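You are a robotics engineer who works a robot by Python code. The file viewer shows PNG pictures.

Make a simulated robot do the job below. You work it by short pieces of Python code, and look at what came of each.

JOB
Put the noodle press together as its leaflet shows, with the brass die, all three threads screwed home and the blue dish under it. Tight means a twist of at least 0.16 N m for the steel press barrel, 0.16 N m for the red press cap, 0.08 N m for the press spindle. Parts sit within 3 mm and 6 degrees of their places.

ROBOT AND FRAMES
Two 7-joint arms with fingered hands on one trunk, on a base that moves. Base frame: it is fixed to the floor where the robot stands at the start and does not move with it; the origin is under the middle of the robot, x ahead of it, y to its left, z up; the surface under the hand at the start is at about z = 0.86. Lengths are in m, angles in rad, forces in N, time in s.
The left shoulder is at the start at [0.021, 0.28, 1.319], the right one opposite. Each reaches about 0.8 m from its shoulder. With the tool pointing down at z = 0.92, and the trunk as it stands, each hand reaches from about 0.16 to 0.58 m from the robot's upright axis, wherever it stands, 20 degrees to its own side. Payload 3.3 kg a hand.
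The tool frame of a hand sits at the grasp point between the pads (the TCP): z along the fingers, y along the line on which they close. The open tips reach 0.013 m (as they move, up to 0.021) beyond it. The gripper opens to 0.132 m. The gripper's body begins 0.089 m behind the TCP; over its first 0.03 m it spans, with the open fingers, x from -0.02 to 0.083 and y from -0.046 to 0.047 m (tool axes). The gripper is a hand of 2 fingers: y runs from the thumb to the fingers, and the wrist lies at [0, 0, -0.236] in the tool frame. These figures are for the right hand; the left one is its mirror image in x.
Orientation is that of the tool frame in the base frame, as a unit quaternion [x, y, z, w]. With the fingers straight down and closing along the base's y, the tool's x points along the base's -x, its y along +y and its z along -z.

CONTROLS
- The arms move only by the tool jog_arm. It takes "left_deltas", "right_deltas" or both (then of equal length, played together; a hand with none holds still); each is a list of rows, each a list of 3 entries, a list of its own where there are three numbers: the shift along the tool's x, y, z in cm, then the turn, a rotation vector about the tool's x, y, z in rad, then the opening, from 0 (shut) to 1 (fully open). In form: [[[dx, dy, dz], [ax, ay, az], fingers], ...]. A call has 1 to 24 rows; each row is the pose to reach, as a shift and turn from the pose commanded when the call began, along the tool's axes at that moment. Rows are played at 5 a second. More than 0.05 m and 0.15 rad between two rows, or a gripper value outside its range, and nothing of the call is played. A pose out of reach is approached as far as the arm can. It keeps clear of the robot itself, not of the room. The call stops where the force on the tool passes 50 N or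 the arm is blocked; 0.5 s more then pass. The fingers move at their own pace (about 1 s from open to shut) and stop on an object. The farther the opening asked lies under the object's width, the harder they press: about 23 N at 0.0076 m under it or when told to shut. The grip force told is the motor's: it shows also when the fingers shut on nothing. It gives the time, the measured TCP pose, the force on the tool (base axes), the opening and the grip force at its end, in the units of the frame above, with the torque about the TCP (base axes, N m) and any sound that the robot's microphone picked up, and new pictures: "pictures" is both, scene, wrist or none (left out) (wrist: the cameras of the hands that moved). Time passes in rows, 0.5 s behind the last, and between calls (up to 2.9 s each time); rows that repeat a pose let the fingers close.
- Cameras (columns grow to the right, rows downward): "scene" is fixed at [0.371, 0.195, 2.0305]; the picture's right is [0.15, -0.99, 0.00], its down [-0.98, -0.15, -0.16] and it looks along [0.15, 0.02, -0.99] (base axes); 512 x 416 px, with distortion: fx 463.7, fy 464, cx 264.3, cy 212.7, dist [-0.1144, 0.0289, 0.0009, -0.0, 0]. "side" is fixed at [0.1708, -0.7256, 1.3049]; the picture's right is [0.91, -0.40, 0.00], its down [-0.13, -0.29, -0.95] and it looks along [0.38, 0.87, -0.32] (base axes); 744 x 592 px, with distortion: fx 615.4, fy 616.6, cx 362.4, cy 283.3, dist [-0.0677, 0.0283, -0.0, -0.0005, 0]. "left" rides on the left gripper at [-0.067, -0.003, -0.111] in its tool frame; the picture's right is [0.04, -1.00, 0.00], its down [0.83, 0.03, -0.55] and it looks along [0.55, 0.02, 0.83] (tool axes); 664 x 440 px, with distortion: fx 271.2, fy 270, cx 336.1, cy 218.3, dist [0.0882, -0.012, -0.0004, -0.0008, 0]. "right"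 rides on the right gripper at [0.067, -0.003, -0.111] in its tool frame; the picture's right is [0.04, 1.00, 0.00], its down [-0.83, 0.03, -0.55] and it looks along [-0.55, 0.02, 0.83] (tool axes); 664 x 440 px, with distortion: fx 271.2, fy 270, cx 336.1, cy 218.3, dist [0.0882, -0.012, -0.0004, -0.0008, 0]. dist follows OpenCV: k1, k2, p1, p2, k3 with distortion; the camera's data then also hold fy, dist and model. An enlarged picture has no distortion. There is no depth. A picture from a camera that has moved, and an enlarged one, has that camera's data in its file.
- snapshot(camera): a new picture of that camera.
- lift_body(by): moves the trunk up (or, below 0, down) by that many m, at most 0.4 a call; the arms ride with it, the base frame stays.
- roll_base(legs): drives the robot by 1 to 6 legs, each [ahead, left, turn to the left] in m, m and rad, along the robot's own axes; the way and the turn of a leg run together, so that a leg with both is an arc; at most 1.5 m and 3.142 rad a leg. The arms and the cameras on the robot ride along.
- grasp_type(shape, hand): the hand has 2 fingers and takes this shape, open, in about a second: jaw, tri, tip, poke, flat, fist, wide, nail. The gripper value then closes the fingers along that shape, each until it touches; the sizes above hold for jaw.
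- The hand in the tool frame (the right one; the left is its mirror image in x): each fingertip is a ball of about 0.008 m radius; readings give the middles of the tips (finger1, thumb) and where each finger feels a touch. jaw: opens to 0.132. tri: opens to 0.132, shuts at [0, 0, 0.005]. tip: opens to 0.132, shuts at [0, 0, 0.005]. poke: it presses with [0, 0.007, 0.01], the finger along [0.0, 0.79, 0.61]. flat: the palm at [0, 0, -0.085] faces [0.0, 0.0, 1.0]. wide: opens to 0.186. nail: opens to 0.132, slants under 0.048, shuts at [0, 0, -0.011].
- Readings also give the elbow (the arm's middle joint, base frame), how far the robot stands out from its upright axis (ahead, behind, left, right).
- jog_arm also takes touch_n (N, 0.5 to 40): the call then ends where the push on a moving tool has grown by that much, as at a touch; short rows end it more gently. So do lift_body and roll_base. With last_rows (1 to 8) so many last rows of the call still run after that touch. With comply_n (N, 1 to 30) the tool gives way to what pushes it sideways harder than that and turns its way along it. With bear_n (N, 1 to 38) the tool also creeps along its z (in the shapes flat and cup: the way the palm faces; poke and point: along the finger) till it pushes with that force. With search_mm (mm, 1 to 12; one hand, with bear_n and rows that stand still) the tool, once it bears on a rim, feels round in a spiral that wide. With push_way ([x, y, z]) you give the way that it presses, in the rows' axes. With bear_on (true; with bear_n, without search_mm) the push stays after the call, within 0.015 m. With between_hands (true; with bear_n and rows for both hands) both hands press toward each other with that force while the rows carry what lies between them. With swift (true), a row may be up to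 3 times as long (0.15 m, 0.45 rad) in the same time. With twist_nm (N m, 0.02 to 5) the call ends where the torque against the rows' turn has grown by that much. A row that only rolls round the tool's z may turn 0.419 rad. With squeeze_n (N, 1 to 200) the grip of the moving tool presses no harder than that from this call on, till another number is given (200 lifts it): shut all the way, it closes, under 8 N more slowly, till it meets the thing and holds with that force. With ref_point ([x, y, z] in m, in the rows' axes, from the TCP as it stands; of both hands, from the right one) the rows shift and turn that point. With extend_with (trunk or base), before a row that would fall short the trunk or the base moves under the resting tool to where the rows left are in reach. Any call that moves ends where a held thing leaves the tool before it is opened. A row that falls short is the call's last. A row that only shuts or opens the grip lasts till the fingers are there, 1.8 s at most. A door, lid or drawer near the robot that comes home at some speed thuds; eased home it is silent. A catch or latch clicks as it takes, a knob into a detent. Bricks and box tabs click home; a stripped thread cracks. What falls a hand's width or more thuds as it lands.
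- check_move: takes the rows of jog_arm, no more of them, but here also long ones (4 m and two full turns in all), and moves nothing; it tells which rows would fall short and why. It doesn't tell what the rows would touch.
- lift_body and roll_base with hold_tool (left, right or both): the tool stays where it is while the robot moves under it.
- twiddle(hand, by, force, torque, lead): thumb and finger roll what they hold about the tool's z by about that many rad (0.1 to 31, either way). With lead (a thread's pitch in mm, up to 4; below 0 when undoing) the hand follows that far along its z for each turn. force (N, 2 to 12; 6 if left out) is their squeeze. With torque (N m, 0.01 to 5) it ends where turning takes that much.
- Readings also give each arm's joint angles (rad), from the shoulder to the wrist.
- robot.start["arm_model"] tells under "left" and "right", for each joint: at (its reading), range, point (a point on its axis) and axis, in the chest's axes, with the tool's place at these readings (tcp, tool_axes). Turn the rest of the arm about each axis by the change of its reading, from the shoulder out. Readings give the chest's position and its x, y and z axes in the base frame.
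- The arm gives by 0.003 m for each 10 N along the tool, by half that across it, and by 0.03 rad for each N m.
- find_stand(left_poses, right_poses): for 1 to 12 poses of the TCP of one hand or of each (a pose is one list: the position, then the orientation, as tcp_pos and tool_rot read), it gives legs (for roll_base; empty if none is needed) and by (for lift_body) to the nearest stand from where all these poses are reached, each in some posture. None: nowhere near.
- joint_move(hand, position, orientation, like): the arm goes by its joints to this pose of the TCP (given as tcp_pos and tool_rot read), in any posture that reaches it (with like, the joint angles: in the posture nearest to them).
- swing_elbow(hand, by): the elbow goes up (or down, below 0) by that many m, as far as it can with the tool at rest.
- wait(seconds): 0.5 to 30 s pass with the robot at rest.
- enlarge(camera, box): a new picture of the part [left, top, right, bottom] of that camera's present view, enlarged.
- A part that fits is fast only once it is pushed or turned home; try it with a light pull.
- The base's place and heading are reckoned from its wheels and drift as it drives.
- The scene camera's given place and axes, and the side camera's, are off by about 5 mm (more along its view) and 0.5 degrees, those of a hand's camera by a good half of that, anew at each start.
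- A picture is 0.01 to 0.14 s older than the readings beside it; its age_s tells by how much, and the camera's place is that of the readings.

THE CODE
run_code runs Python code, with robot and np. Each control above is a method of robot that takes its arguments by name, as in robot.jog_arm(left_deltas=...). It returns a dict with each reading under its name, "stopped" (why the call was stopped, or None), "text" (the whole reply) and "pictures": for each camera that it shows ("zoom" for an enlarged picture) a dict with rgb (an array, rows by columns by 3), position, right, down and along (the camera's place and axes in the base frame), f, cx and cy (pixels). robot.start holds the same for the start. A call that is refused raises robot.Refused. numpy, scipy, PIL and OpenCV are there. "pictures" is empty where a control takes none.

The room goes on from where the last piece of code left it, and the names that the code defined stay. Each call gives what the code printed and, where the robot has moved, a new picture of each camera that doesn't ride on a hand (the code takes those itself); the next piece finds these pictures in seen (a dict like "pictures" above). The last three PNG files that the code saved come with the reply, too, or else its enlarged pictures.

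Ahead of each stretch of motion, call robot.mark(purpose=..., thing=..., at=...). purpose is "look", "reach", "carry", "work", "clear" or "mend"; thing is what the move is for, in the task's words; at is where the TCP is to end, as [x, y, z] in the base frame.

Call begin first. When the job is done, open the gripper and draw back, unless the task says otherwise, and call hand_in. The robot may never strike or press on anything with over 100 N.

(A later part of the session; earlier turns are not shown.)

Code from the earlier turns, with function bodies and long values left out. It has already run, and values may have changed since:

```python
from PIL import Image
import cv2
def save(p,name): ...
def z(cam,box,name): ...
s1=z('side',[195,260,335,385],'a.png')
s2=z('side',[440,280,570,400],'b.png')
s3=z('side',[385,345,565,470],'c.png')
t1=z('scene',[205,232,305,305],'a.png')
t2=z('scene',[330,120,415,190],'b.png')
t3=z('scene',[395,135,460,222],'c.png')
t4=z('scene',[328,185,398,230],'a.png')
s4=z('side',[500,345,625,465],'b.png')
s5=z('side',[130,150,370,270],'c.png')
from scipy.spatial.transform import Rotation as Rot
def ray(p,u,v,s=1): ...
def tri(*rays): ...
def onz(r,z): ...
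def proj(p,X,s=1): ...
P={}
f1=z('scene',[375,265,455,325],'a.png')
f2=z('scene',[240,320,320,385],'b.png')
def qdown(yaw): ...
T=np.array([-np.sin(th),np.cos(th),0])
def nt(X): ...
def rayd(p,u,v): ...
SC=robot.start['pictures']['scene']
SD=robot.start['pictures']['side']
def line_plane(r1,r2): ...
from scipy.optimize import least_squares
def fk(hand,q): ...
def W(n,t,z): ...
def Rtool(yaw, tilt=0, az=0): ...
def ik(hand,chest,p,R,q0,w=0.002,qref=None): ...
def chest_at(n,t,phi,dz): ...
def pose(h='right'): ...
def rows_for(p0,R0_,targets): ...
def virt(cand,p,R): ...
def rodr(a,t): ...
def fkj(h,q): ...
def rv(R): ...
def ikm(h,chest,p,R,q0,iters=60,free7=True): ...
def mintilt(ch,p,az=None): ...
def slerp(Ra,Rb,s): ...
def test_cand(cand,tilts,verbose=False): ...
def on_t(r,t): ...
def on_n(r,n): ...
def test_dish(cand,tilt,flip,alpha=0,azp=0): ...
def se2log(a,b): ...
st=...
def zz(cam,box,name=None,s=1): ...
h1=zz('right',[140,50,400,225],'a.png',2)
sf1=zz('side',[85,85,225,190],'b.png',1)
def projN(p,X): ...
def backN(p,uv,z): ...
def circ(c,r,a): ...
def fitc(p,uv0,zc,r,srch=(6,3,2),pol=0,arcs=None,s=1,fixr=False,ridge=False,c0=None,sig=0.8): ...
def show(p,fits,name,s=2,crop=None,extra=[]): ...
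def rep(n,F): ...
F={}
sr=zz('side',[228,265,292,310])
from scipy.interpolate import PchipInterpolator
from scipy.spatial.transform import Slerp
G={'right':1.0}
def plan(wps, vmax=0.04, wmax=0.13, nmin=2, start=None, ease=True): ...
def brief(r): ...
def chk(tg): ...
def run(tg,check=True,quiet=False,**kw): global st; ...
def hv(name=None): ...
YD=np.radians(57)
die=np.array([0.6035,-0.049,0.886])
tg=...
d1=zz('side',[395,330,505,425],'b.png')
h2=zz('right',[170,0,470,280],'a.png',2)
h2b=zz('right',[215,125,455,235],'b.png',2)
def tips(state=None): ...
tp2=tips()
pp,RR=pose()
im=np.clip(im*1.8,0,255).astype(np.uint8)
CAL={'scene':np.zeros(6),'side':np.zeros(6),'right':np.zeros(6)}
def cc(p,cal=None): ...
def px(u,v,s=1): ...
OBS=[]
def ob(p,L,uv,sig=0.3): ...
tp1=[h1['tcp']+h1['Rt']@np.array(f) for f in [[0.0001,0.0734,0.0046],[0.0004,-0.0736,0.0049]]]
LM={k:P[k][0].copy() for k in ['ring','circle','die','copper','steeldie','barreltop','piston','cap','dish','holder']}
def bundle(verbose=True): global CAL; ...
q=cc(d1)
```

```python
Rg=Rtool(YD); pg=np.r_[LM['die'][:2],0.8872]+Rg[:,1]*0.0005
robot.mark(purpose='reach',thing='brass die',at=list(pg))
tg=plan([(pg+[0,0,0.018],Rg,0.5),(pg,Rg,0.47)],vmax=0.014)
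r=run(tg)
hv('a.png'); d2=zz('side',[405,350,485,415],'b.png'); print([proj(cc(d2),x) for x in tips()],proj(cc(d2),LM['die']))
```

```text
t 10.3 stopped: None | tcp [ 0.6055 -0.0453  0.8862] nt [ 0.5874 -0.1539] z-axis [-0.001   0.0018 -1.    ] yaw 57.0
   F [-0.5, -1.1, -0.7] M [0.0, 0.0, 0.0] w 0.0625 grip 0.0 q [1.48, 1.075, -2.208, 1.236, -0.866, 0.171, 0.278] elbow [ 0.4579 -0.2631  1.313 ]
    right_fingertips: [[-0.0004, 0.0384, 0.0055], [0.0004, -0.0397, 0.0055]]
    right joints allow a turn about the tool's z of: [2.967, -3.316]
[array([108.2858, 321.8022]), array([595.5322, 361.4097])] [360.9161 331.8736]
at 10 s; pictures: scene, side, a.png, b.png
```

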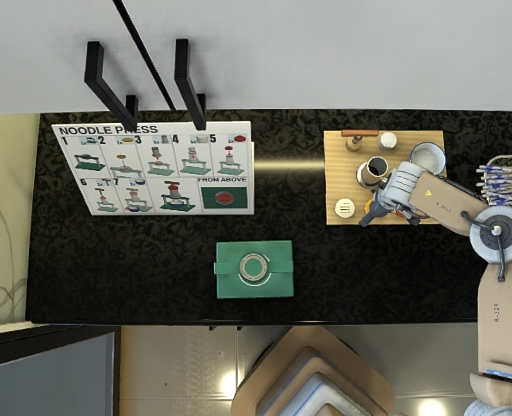

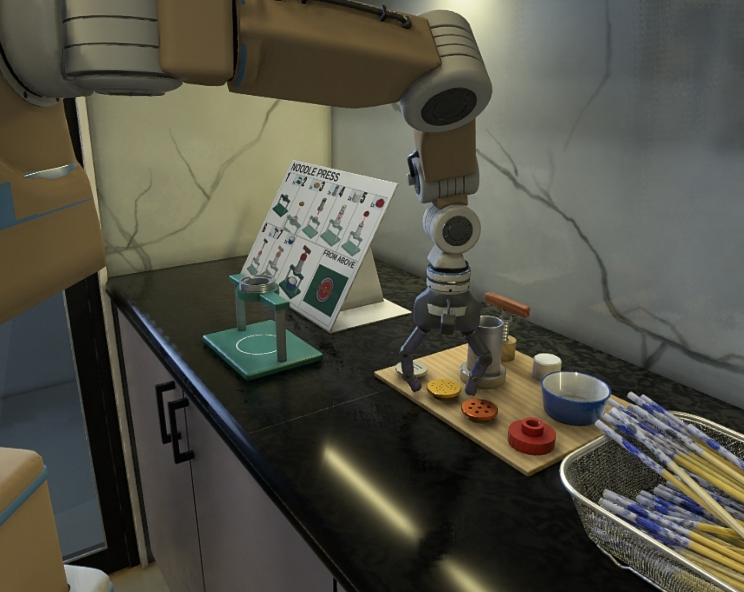

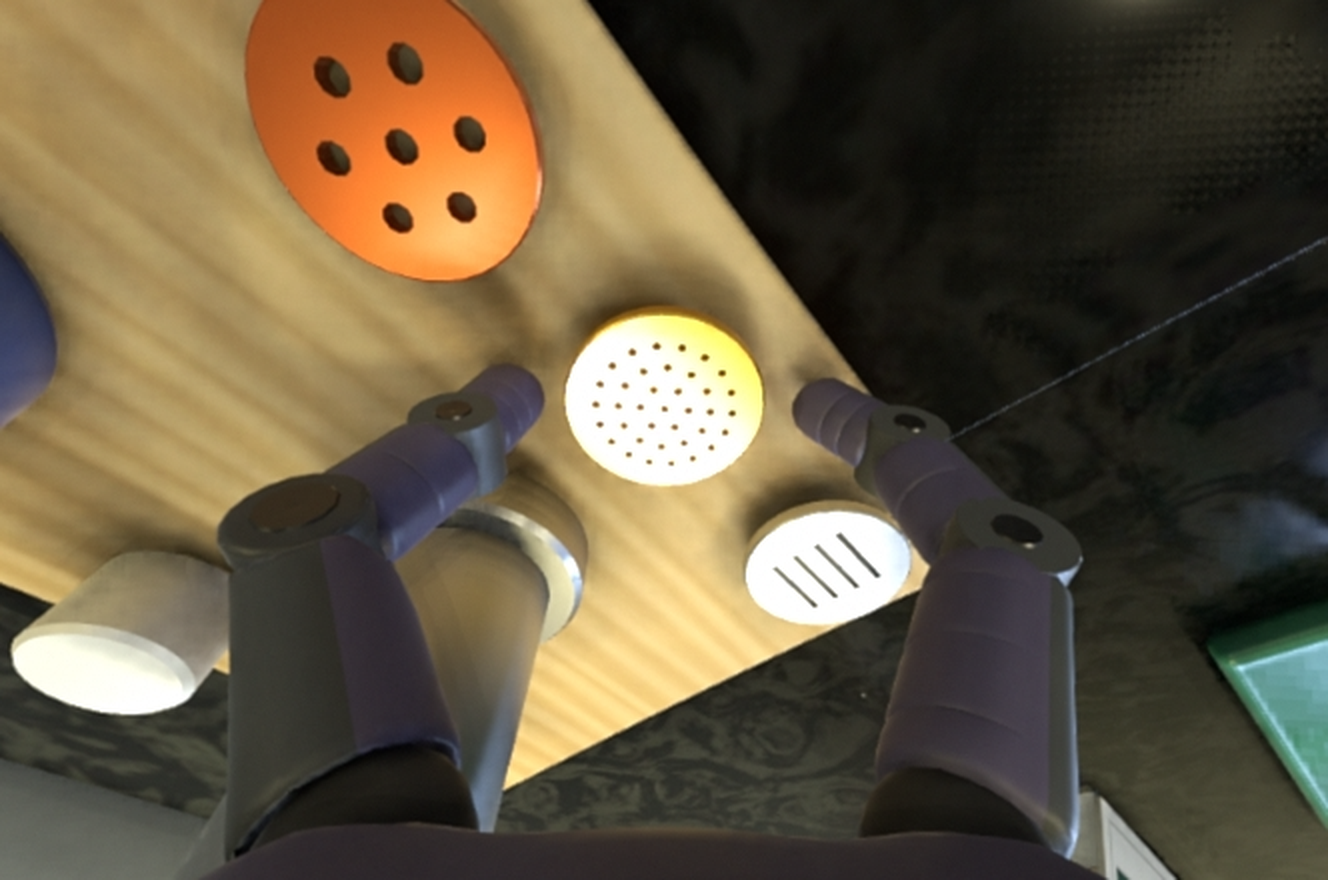

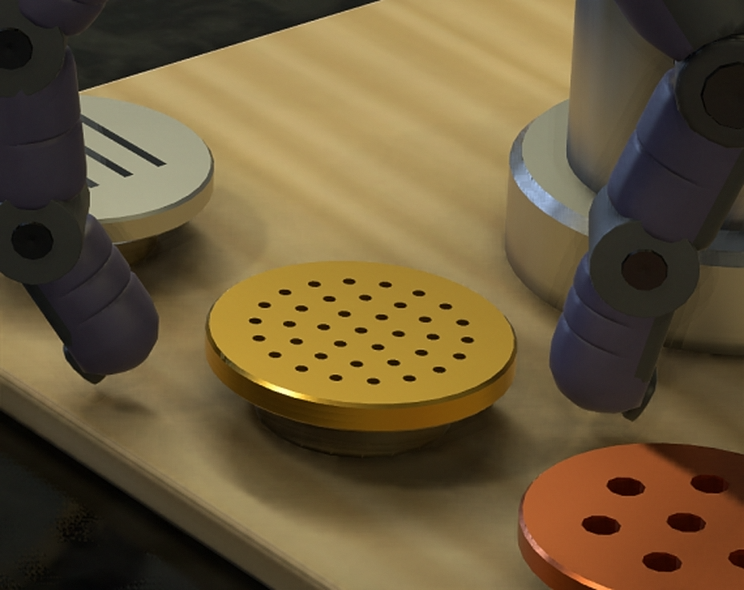

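```python
h3=zz('right',[215,135,455,255]); 
Fd=fitc(cc(h3),(0,0),LM['die'][2],0.0243,c0=LM['die'],pol=-1,srch=(10,5,2)); rep('die',Fd)
ob(h3,'die',Fd['uv']); ob(d2,'die',(361,331))
rows=[[[0,-0.1,-0.13],[0,0,0],0.42],[[0,-0.1,-0.13],[0,0,0],0.36],[[0,-0.1,-0.13],[0,0,0],0.28]]
r=robot.jog_arm(right_deltas=rows,squeeze_n=8); st=r; G['right']=0.28; brief(r)
d3=zz('side',[405,350,485,415],'b.png')
```

```text
die            [ 0.608  -0.0482  0.8829] r 24.24 res 0.00
t 11.7 stopped: None | tcp [ 0.6069 -0.0464  0.8866] nt [ 0.5886 -0.1552] z-axis [ 0.  0. -1.] yaw 57.0
   F [0.0, 0.2, -0.1] M [0.05, -0.02, -0.01] w 0.0454 grip 8.0 q [1.484, 1.077, -2.208, 1.236, -0.867, 0.173, 0.276] elbow [ 0.4574 -0.2629  1.3169]
    right_mean force: [-0.11, 0.16, 0.14]
    right_fingertips: [[-0.0003, 0.0295, 0.0044], [-0.0002, -0.0311, 0.004]]
    right_touch: [[-0.0006, 0.0237, 0.0047], [0.0009, -0.0251, 0.0046]]
    right joints allow a turn about the tool's z of: [2.967, -3.316]
at 12 s; pictures: scene, side, b.png
```

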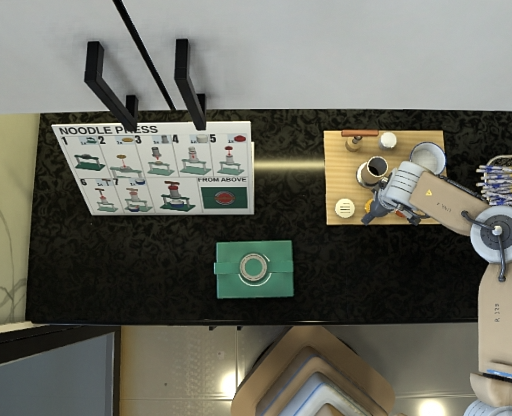

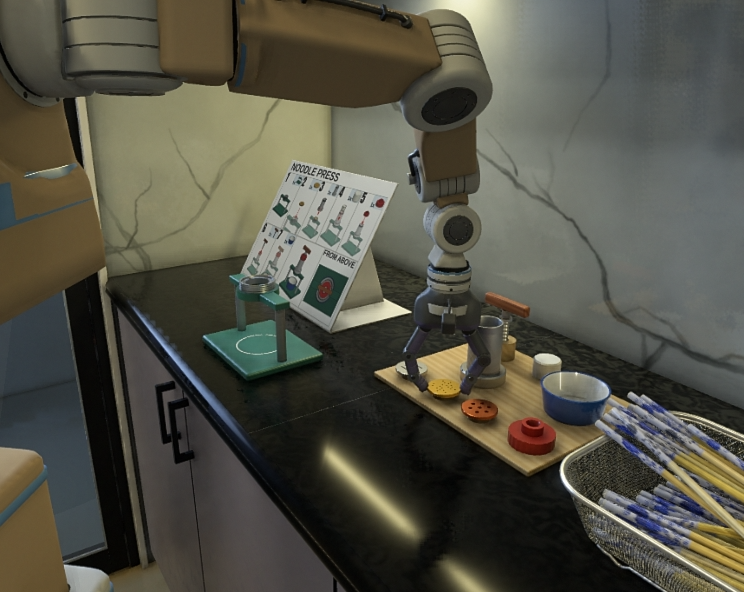

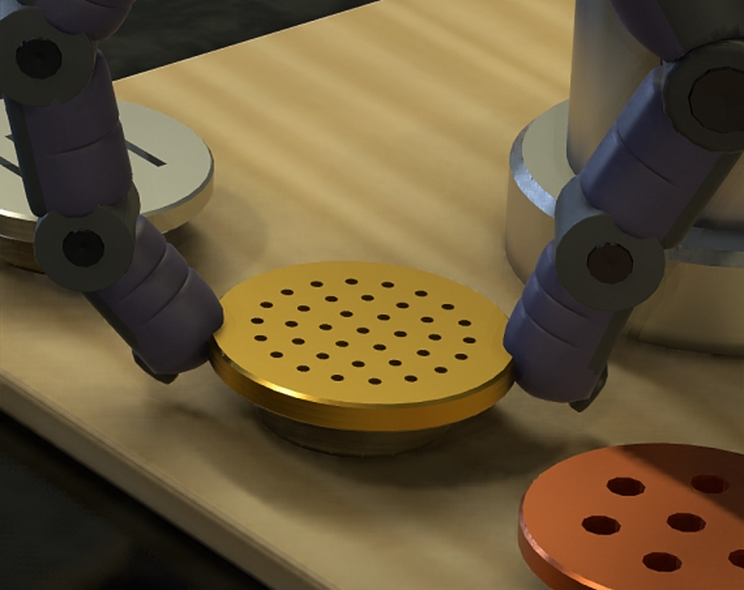

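```python
pp,RR=pose(); ring=LM['ring'].copy(); g=G['right']
robot.mark(purpose='carry',thing='brass die',at=list(ring+[0,0,0.012]))
tg=plan([(pp+[0,0,0.025],Rg,g),(np.array([0.57,0.0,0.99]),Rg,g),(np.array([0.46,0.16,1.045]),Rg,g),(ring+[0,0,0.032],Rg,g)],vmax=0.03)
print(len(tg)); r=run(tg)
h4=zz('right',[235,110,435,260],'a.png',2); d4=zz('side',[220,240,300,310],'b.png',1.5)
```

```text
16
t 14.3 stopped: stopped in row 11 (right hand): the held thing left the tool; the commanded pose is now the measured one | tcp [0.4997 0.0997 1.0363] nt [0.5095 0.0079] z-axis [-0.0019  0.0035 -1.    ] yaw 57.0
   F [0.4, 0.0, 0.2] M [0.0, 0.03, -0.01] w 0.0363 grip 0.0 q [1.845, 0.817, -2.04, 1.573, -1.297, 0.18, 0.775] elbow [ 0.4584 -0.1853  1.3934]
    right_fingertips: [[-0.0001, 0.0265, 0.0046], [0.0011, -0.0259, 0.0037]]
    right joints allow a turn about the tool's z of: [2.269, -3.84]
    heard: thud
    stopped in row 11 (right hand): the held thing left the tool; the commanded pose is now the measured one
at 15 s; pictures: scene, side, a.png, b.png
```

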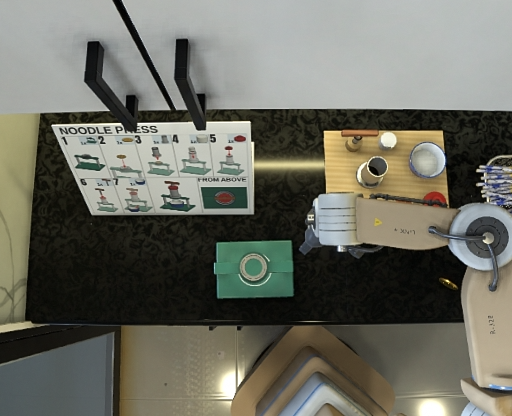

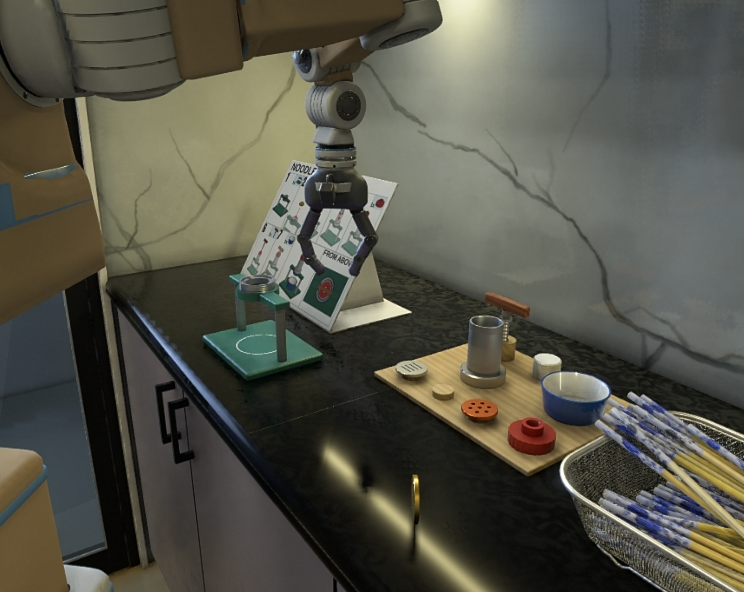

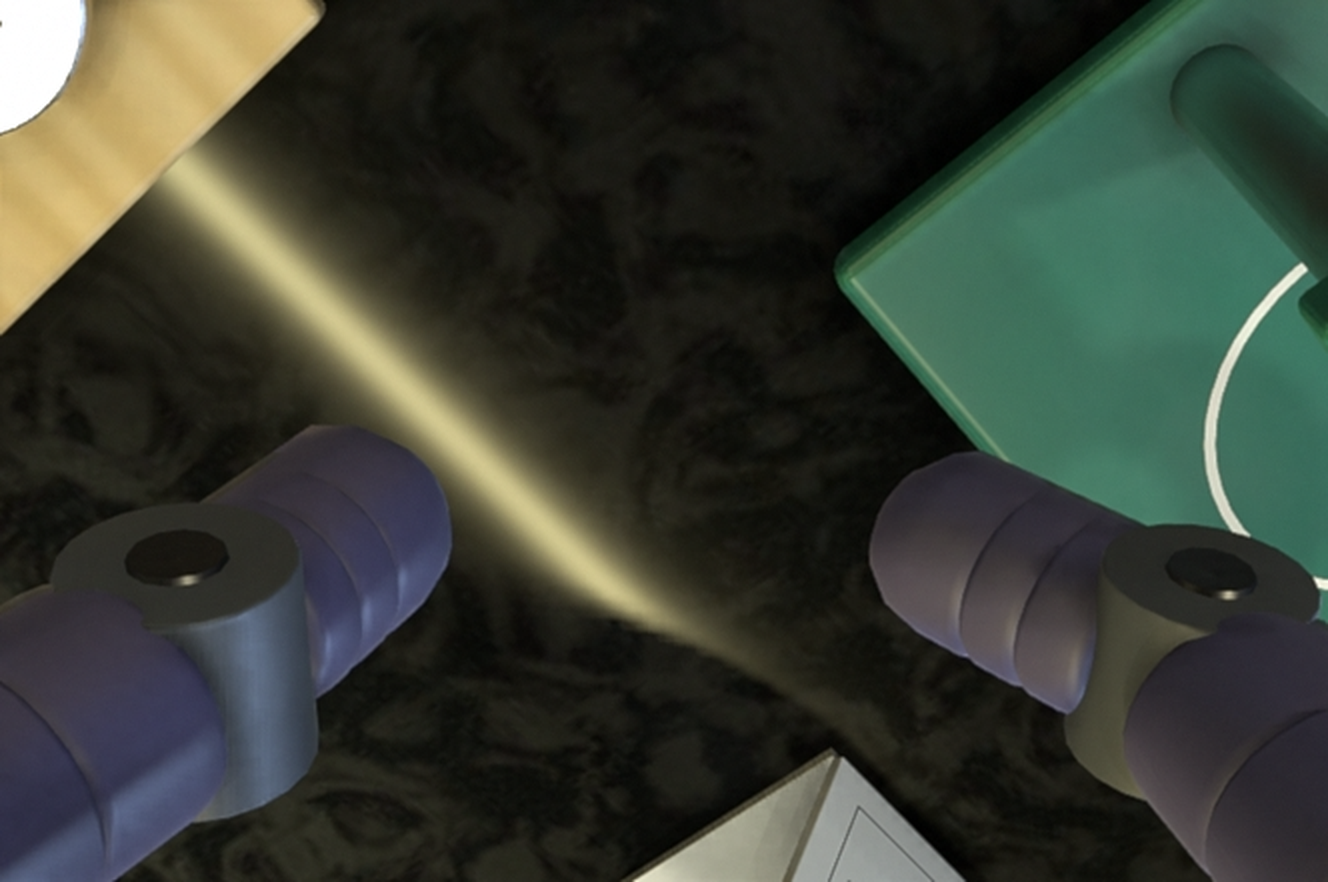

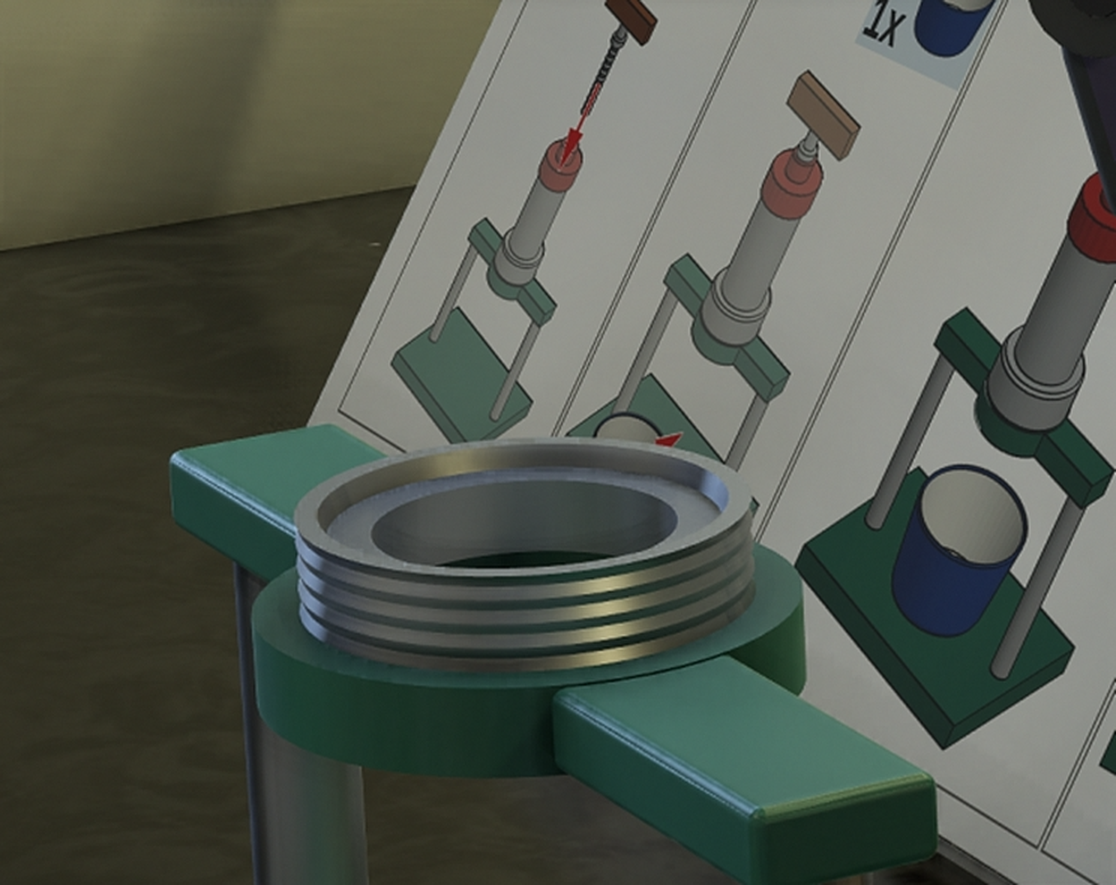

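```python
a=robot.snapshot(camera='scene'); print(a['text']); save(a['pictures']['scene'],'a.png')
b=robot.snapshot(camera='side'); save(b['pictures']['side'],'b.png')
hv('c.png')
```

```text
taken
at 18 s; pictures: a.png, b.png, c.png
```

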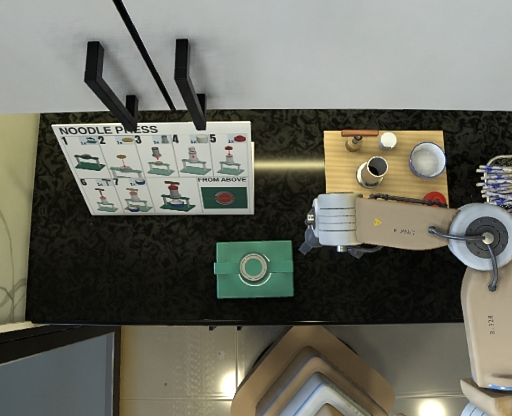

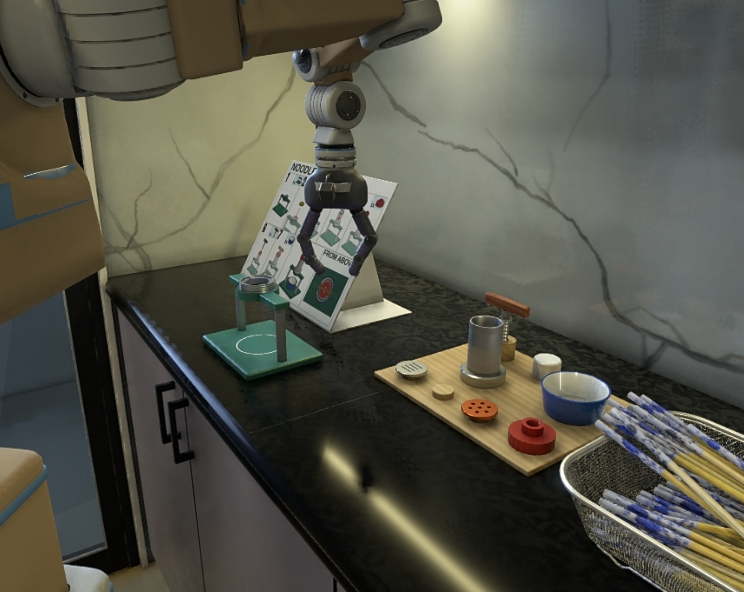

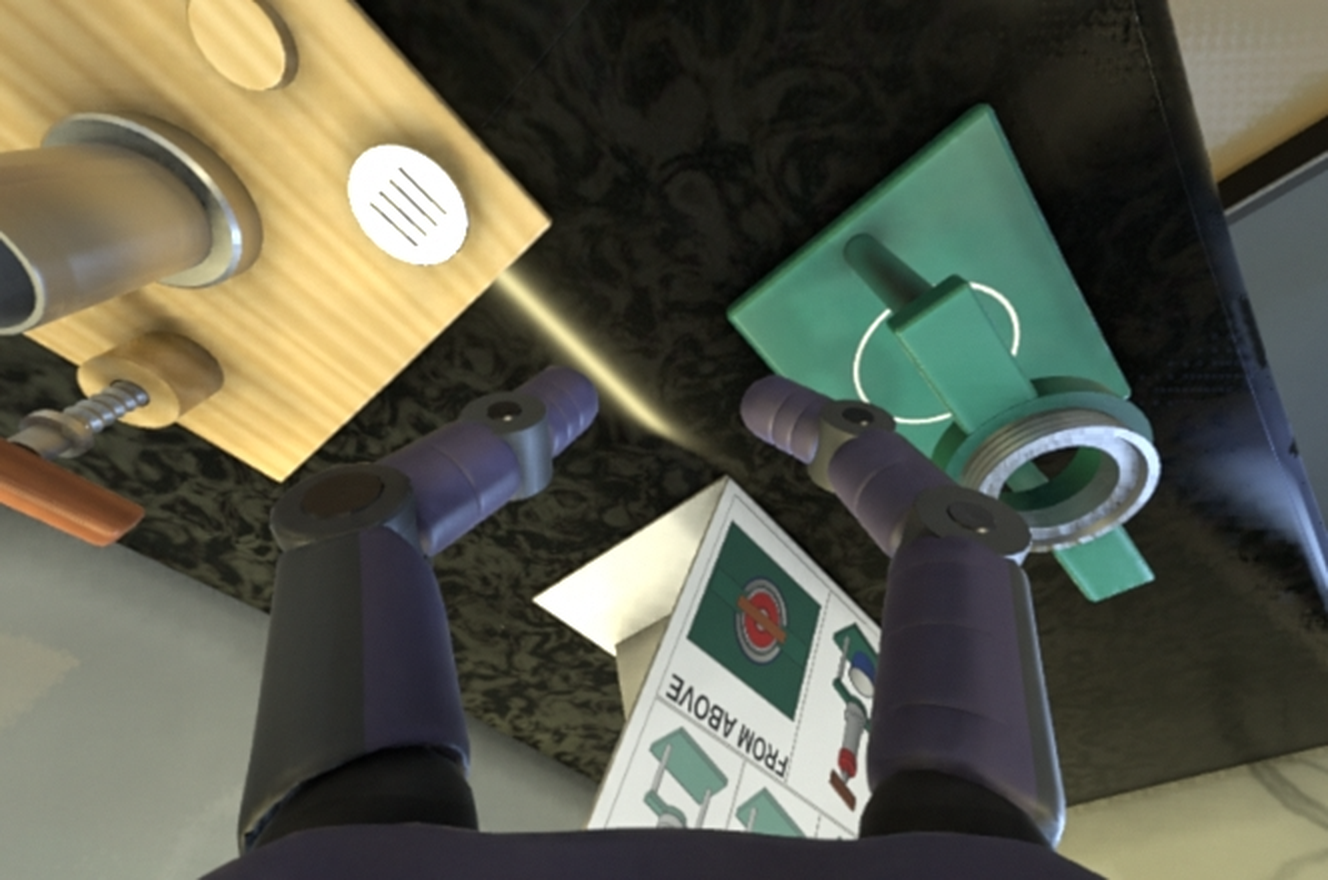

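```python
p=robot.snapshot(camera='left')['pictures']['left']; Image.fromarray(p['rgb']).resize((1328,880),Image.LANCZOS).save('a.png')
zz('scene',[380,300,512,416],'b.png',2)
# where was it when last seen?
print(nt(tri(rayd(SC,448,283),rayd(SD,416,499))[0]))
```

```text
[ 0.3887 -0.3313  0.8867]
at 18 s; pictures: a.png, b.png
```

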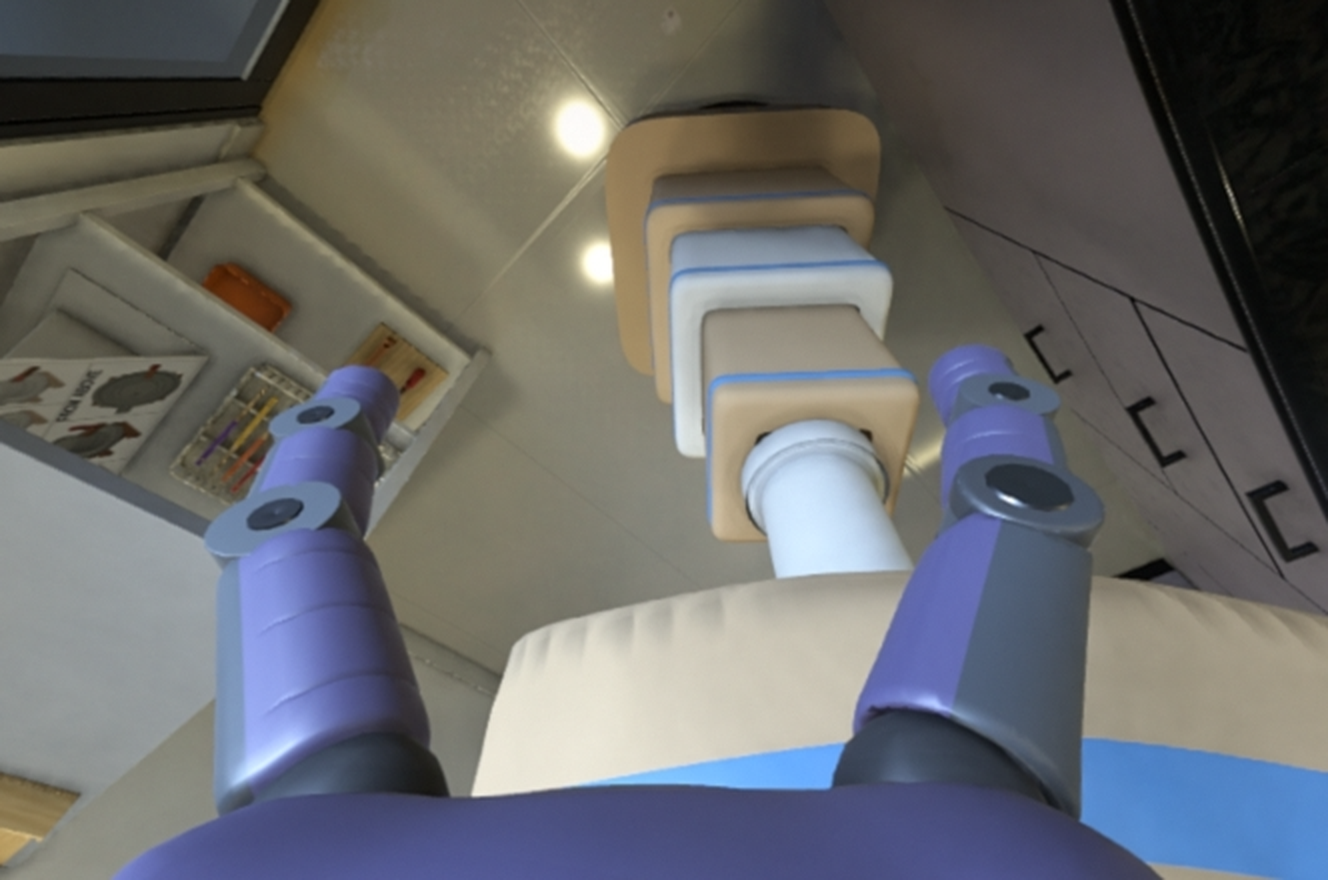

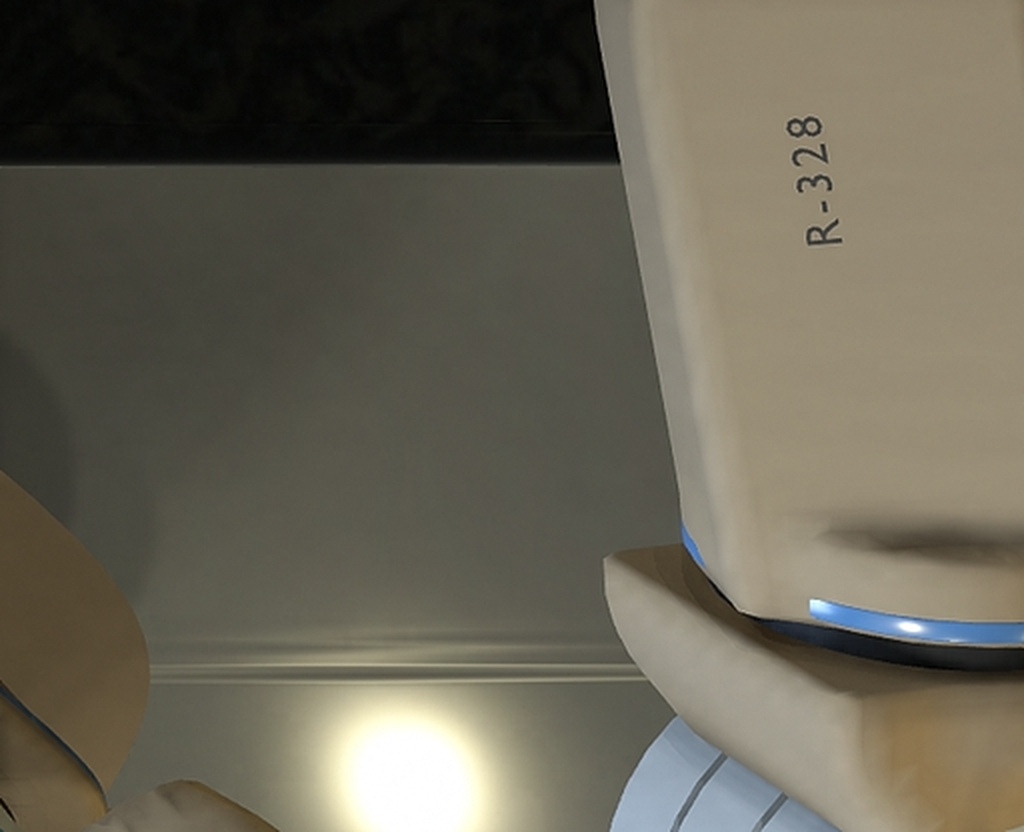

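```python
zz('left',[420,60,620,310],'a.png',2); zz('left',[170,150,400,360],'b.png',2); zz('left',[0,330,260,440],'c.png',2)
print(st['left_joint angles'],st['left_tcp_pos'])
for uv in [(455,230),(560,280),(300,280),(220,330),(250,340)]:
    print(uv,nt(onz(rayd(p,*uv),0)))
```

```text
[2.103, 0.267, -1.443, 2.204, -1.461, 0.564, -1.141] [-0.0149, 0.2231, 1.1962]
(455, 230) [-0.0799 -0.8992  0.    ]
(560, 280) [ 0.1853 -1.7011  0.    ]
(300, 280) [-1.0519 -0.5545  0.    ]
(220, 330) [-1.8858 -0.4932  0.    ]
(250, 340) [-1.833  -0.7336  0.    ]
at 18 s; pictures: a.png, b.png, c.png
```

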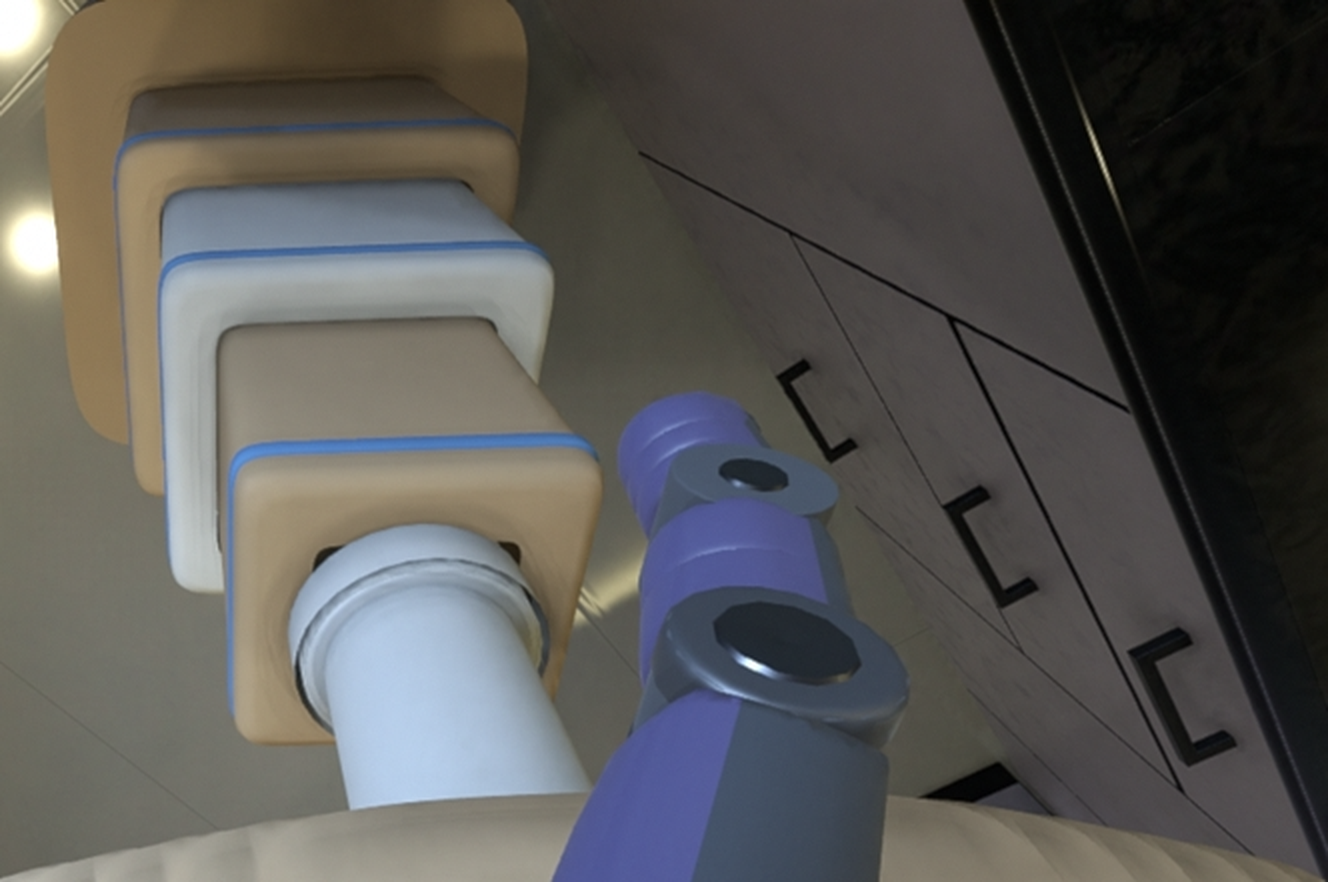

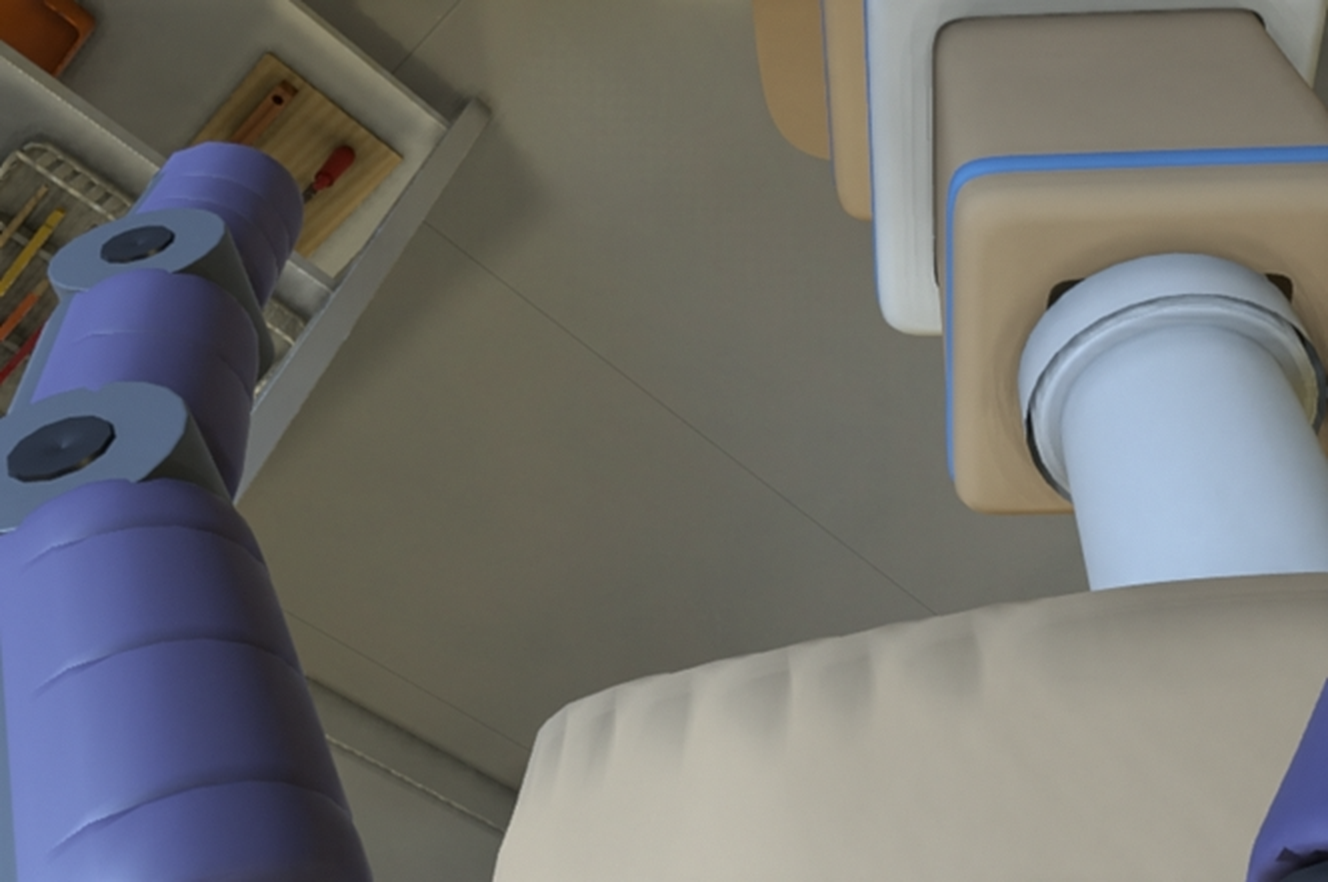

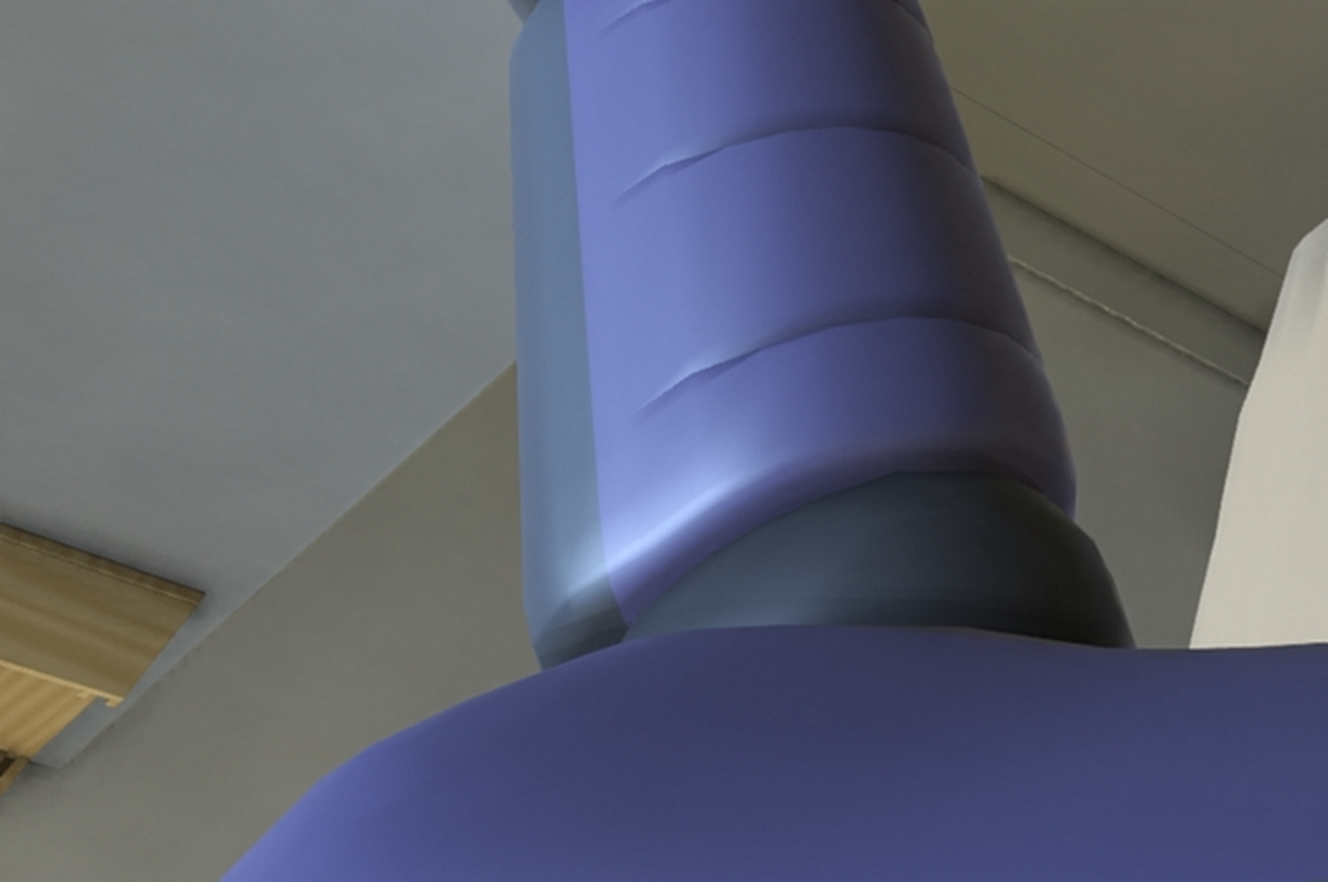

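```python
pl_=W(0.27,0.12,1.12)
robot.mark(purpose='mend',thing='brass die',at=list(pl_))
tg=plan([(W(0.42,0.04,1.10),Rtool(np.radians(150)),0.6),(pl_,Rtool(np.radians(255)),1.0)],wmax=0.14)
print(len(tg),chk(tg)); r=run(tg,squeeze_n=200); p=hv('a.png')
```

```text
27 row 21, 22, 23, 24 (row 21: joint 5, 7 at its end (1 is at the shoulder); short by 0.009 m and 1.658 rad; another posture of the arm reaches the last pose; with extend_with the robot looks for a place from which the rows are in reach)
Traceback (most recent call last):
  File "code30", line 4, in <module>
    print(len(tg),chk(tg)); r=run(tg,squeeze_n=200); p=hv('a.png')
                              ~~~^^^^^^^^^^^^^^^^^^
  File "code21", line 34, in run
    if s: raise RuntimeError('short: '+str(s))
          ^^^^^^^^^^^^^^^^^^^^^^^^^^^^^^^^^^^^
RuntimeError: short: row 21, 22, 23, 24 (row 21: joint 5, 7 at its end (1 is at the shoulder); short by 0.009 m and 1.658 rad; another posture of the arm reaches the last pose; with extend_with the robot looks for a place from which the rows are in reach)
at 18 s; pictures: scene, side
```

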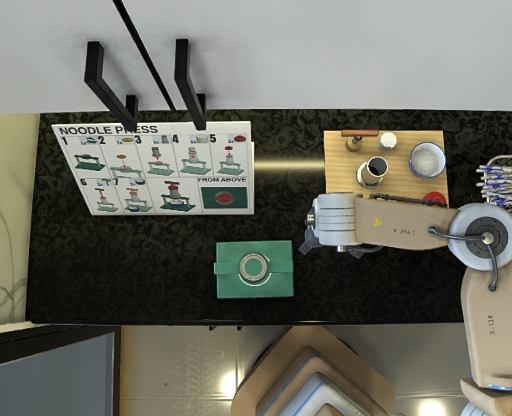

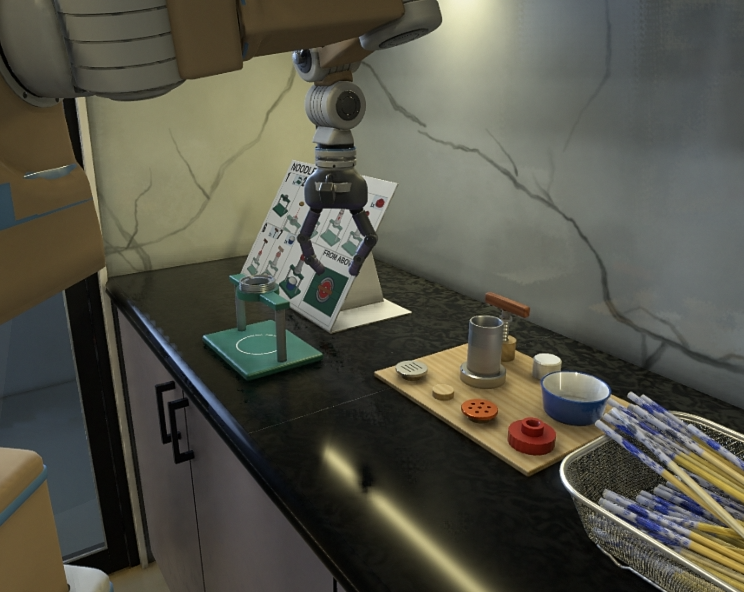

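```python
def rows_for(p0,R0_,targets):
    out=[]; prev=np.zeros(3)
    for p,R,g in targets:
        v=Rot.from_matrix(R0_.T@R).as_rotvec(); a=np.linalg.norm(v)
        if a>1e-6:
            c=[v/a*(a+2*np.pi*k) for k in(-1,0,1)]; v=min(c,key=lambda x:np.linalg.norm(x-prev))
        prev=v; out.append([list(map(float,R0_.T@(p-p0)*100)),list(map(float,v)),float(g)])
    return out
print(len(tg),chk(tg)); r=run(tg,squeeze_n=200); p=hv('a.png')
```

```text
27 None
t 23.9 stopped: None | tcp [0.2412 0.1688 1.1192] nt [0.2677 0.1225] z-axis [ 0.0084 -0.0011 -1.    ] yaw -105.1
   F [0.2, 0.2, 0.4] M [0.0, -0.02, -0.03] w 0.1311 grip 0.1 q [2.176, 0.195, -2.03, 1.951, -1.058, 0.424, -1.688] elbow [ 0.3564 -0.054   1.5008]
    right_fingertips: [[-0.0002, 0.0746, 0.0052], [-0.0005, -0.0751, 0.004]]
    right joints allow a turn about the tool's z of: [4.712, -1.396]
at 24 s; pictures: scene, side, a.png
```

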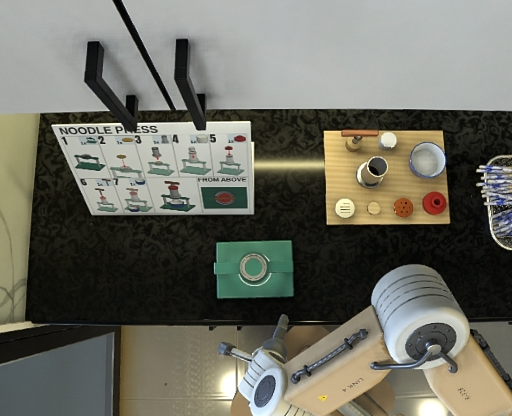

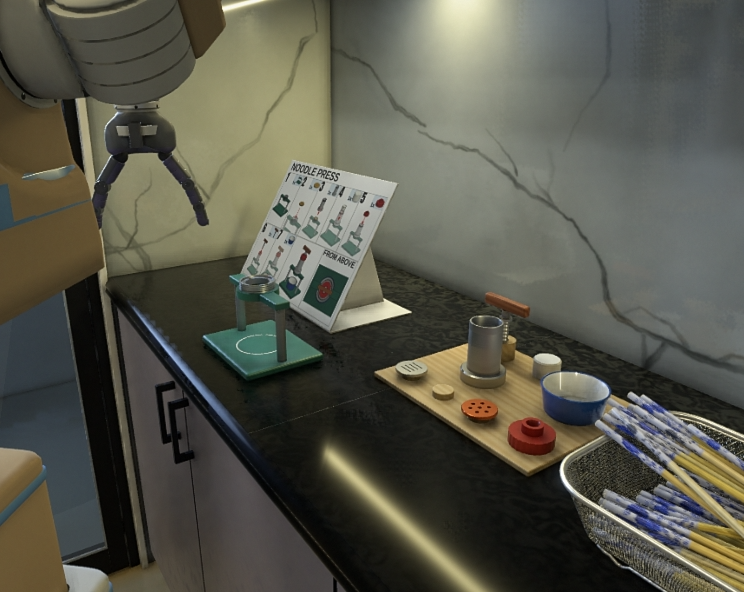

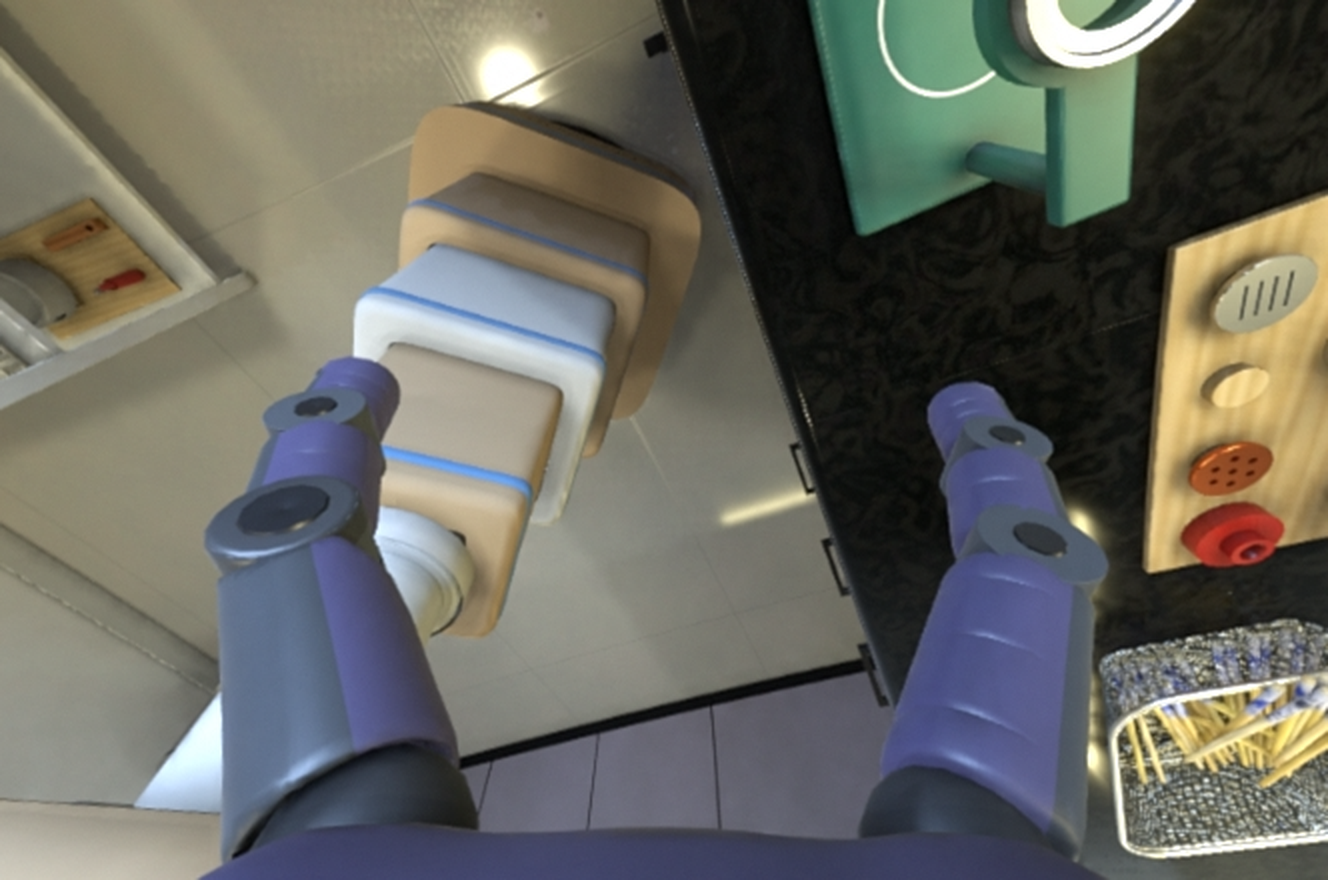

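```python
pR=p
zz('right',[215,290,445,400],'a.png',2); zz('right',[240,170,430,310],'b.png',2); zz('right',[0,130,190,370],'c.png',2)
for uv in [(232,380),(430,330),(250,315),(265,262),(110,335),(0,262),(125,140),(110,280)]:
    print(uv,nt(onz(rayd(pR,*uv),0)))
```

```text
(232, 380) [-1.4715 -1.7372  0.    ]
(430, 330) [ 0.2247 -1.7546  0.    ]
(250, 315) [-0.8855 -1.0797  0.    ]
(265, 262) [-0.5371 -0.6946  0.    ]
(110, 335) [-1.8432 -0.8469  0.    ]
(0, 262) [-1.8082 -0.1092  0.    ]
(125, 140) [-0.7     0.1703  0.    ]
(110, 280) [-1.4325 -0.4442  0.    ]
at 24 s; pictures: a.png, b.png, c.png
```

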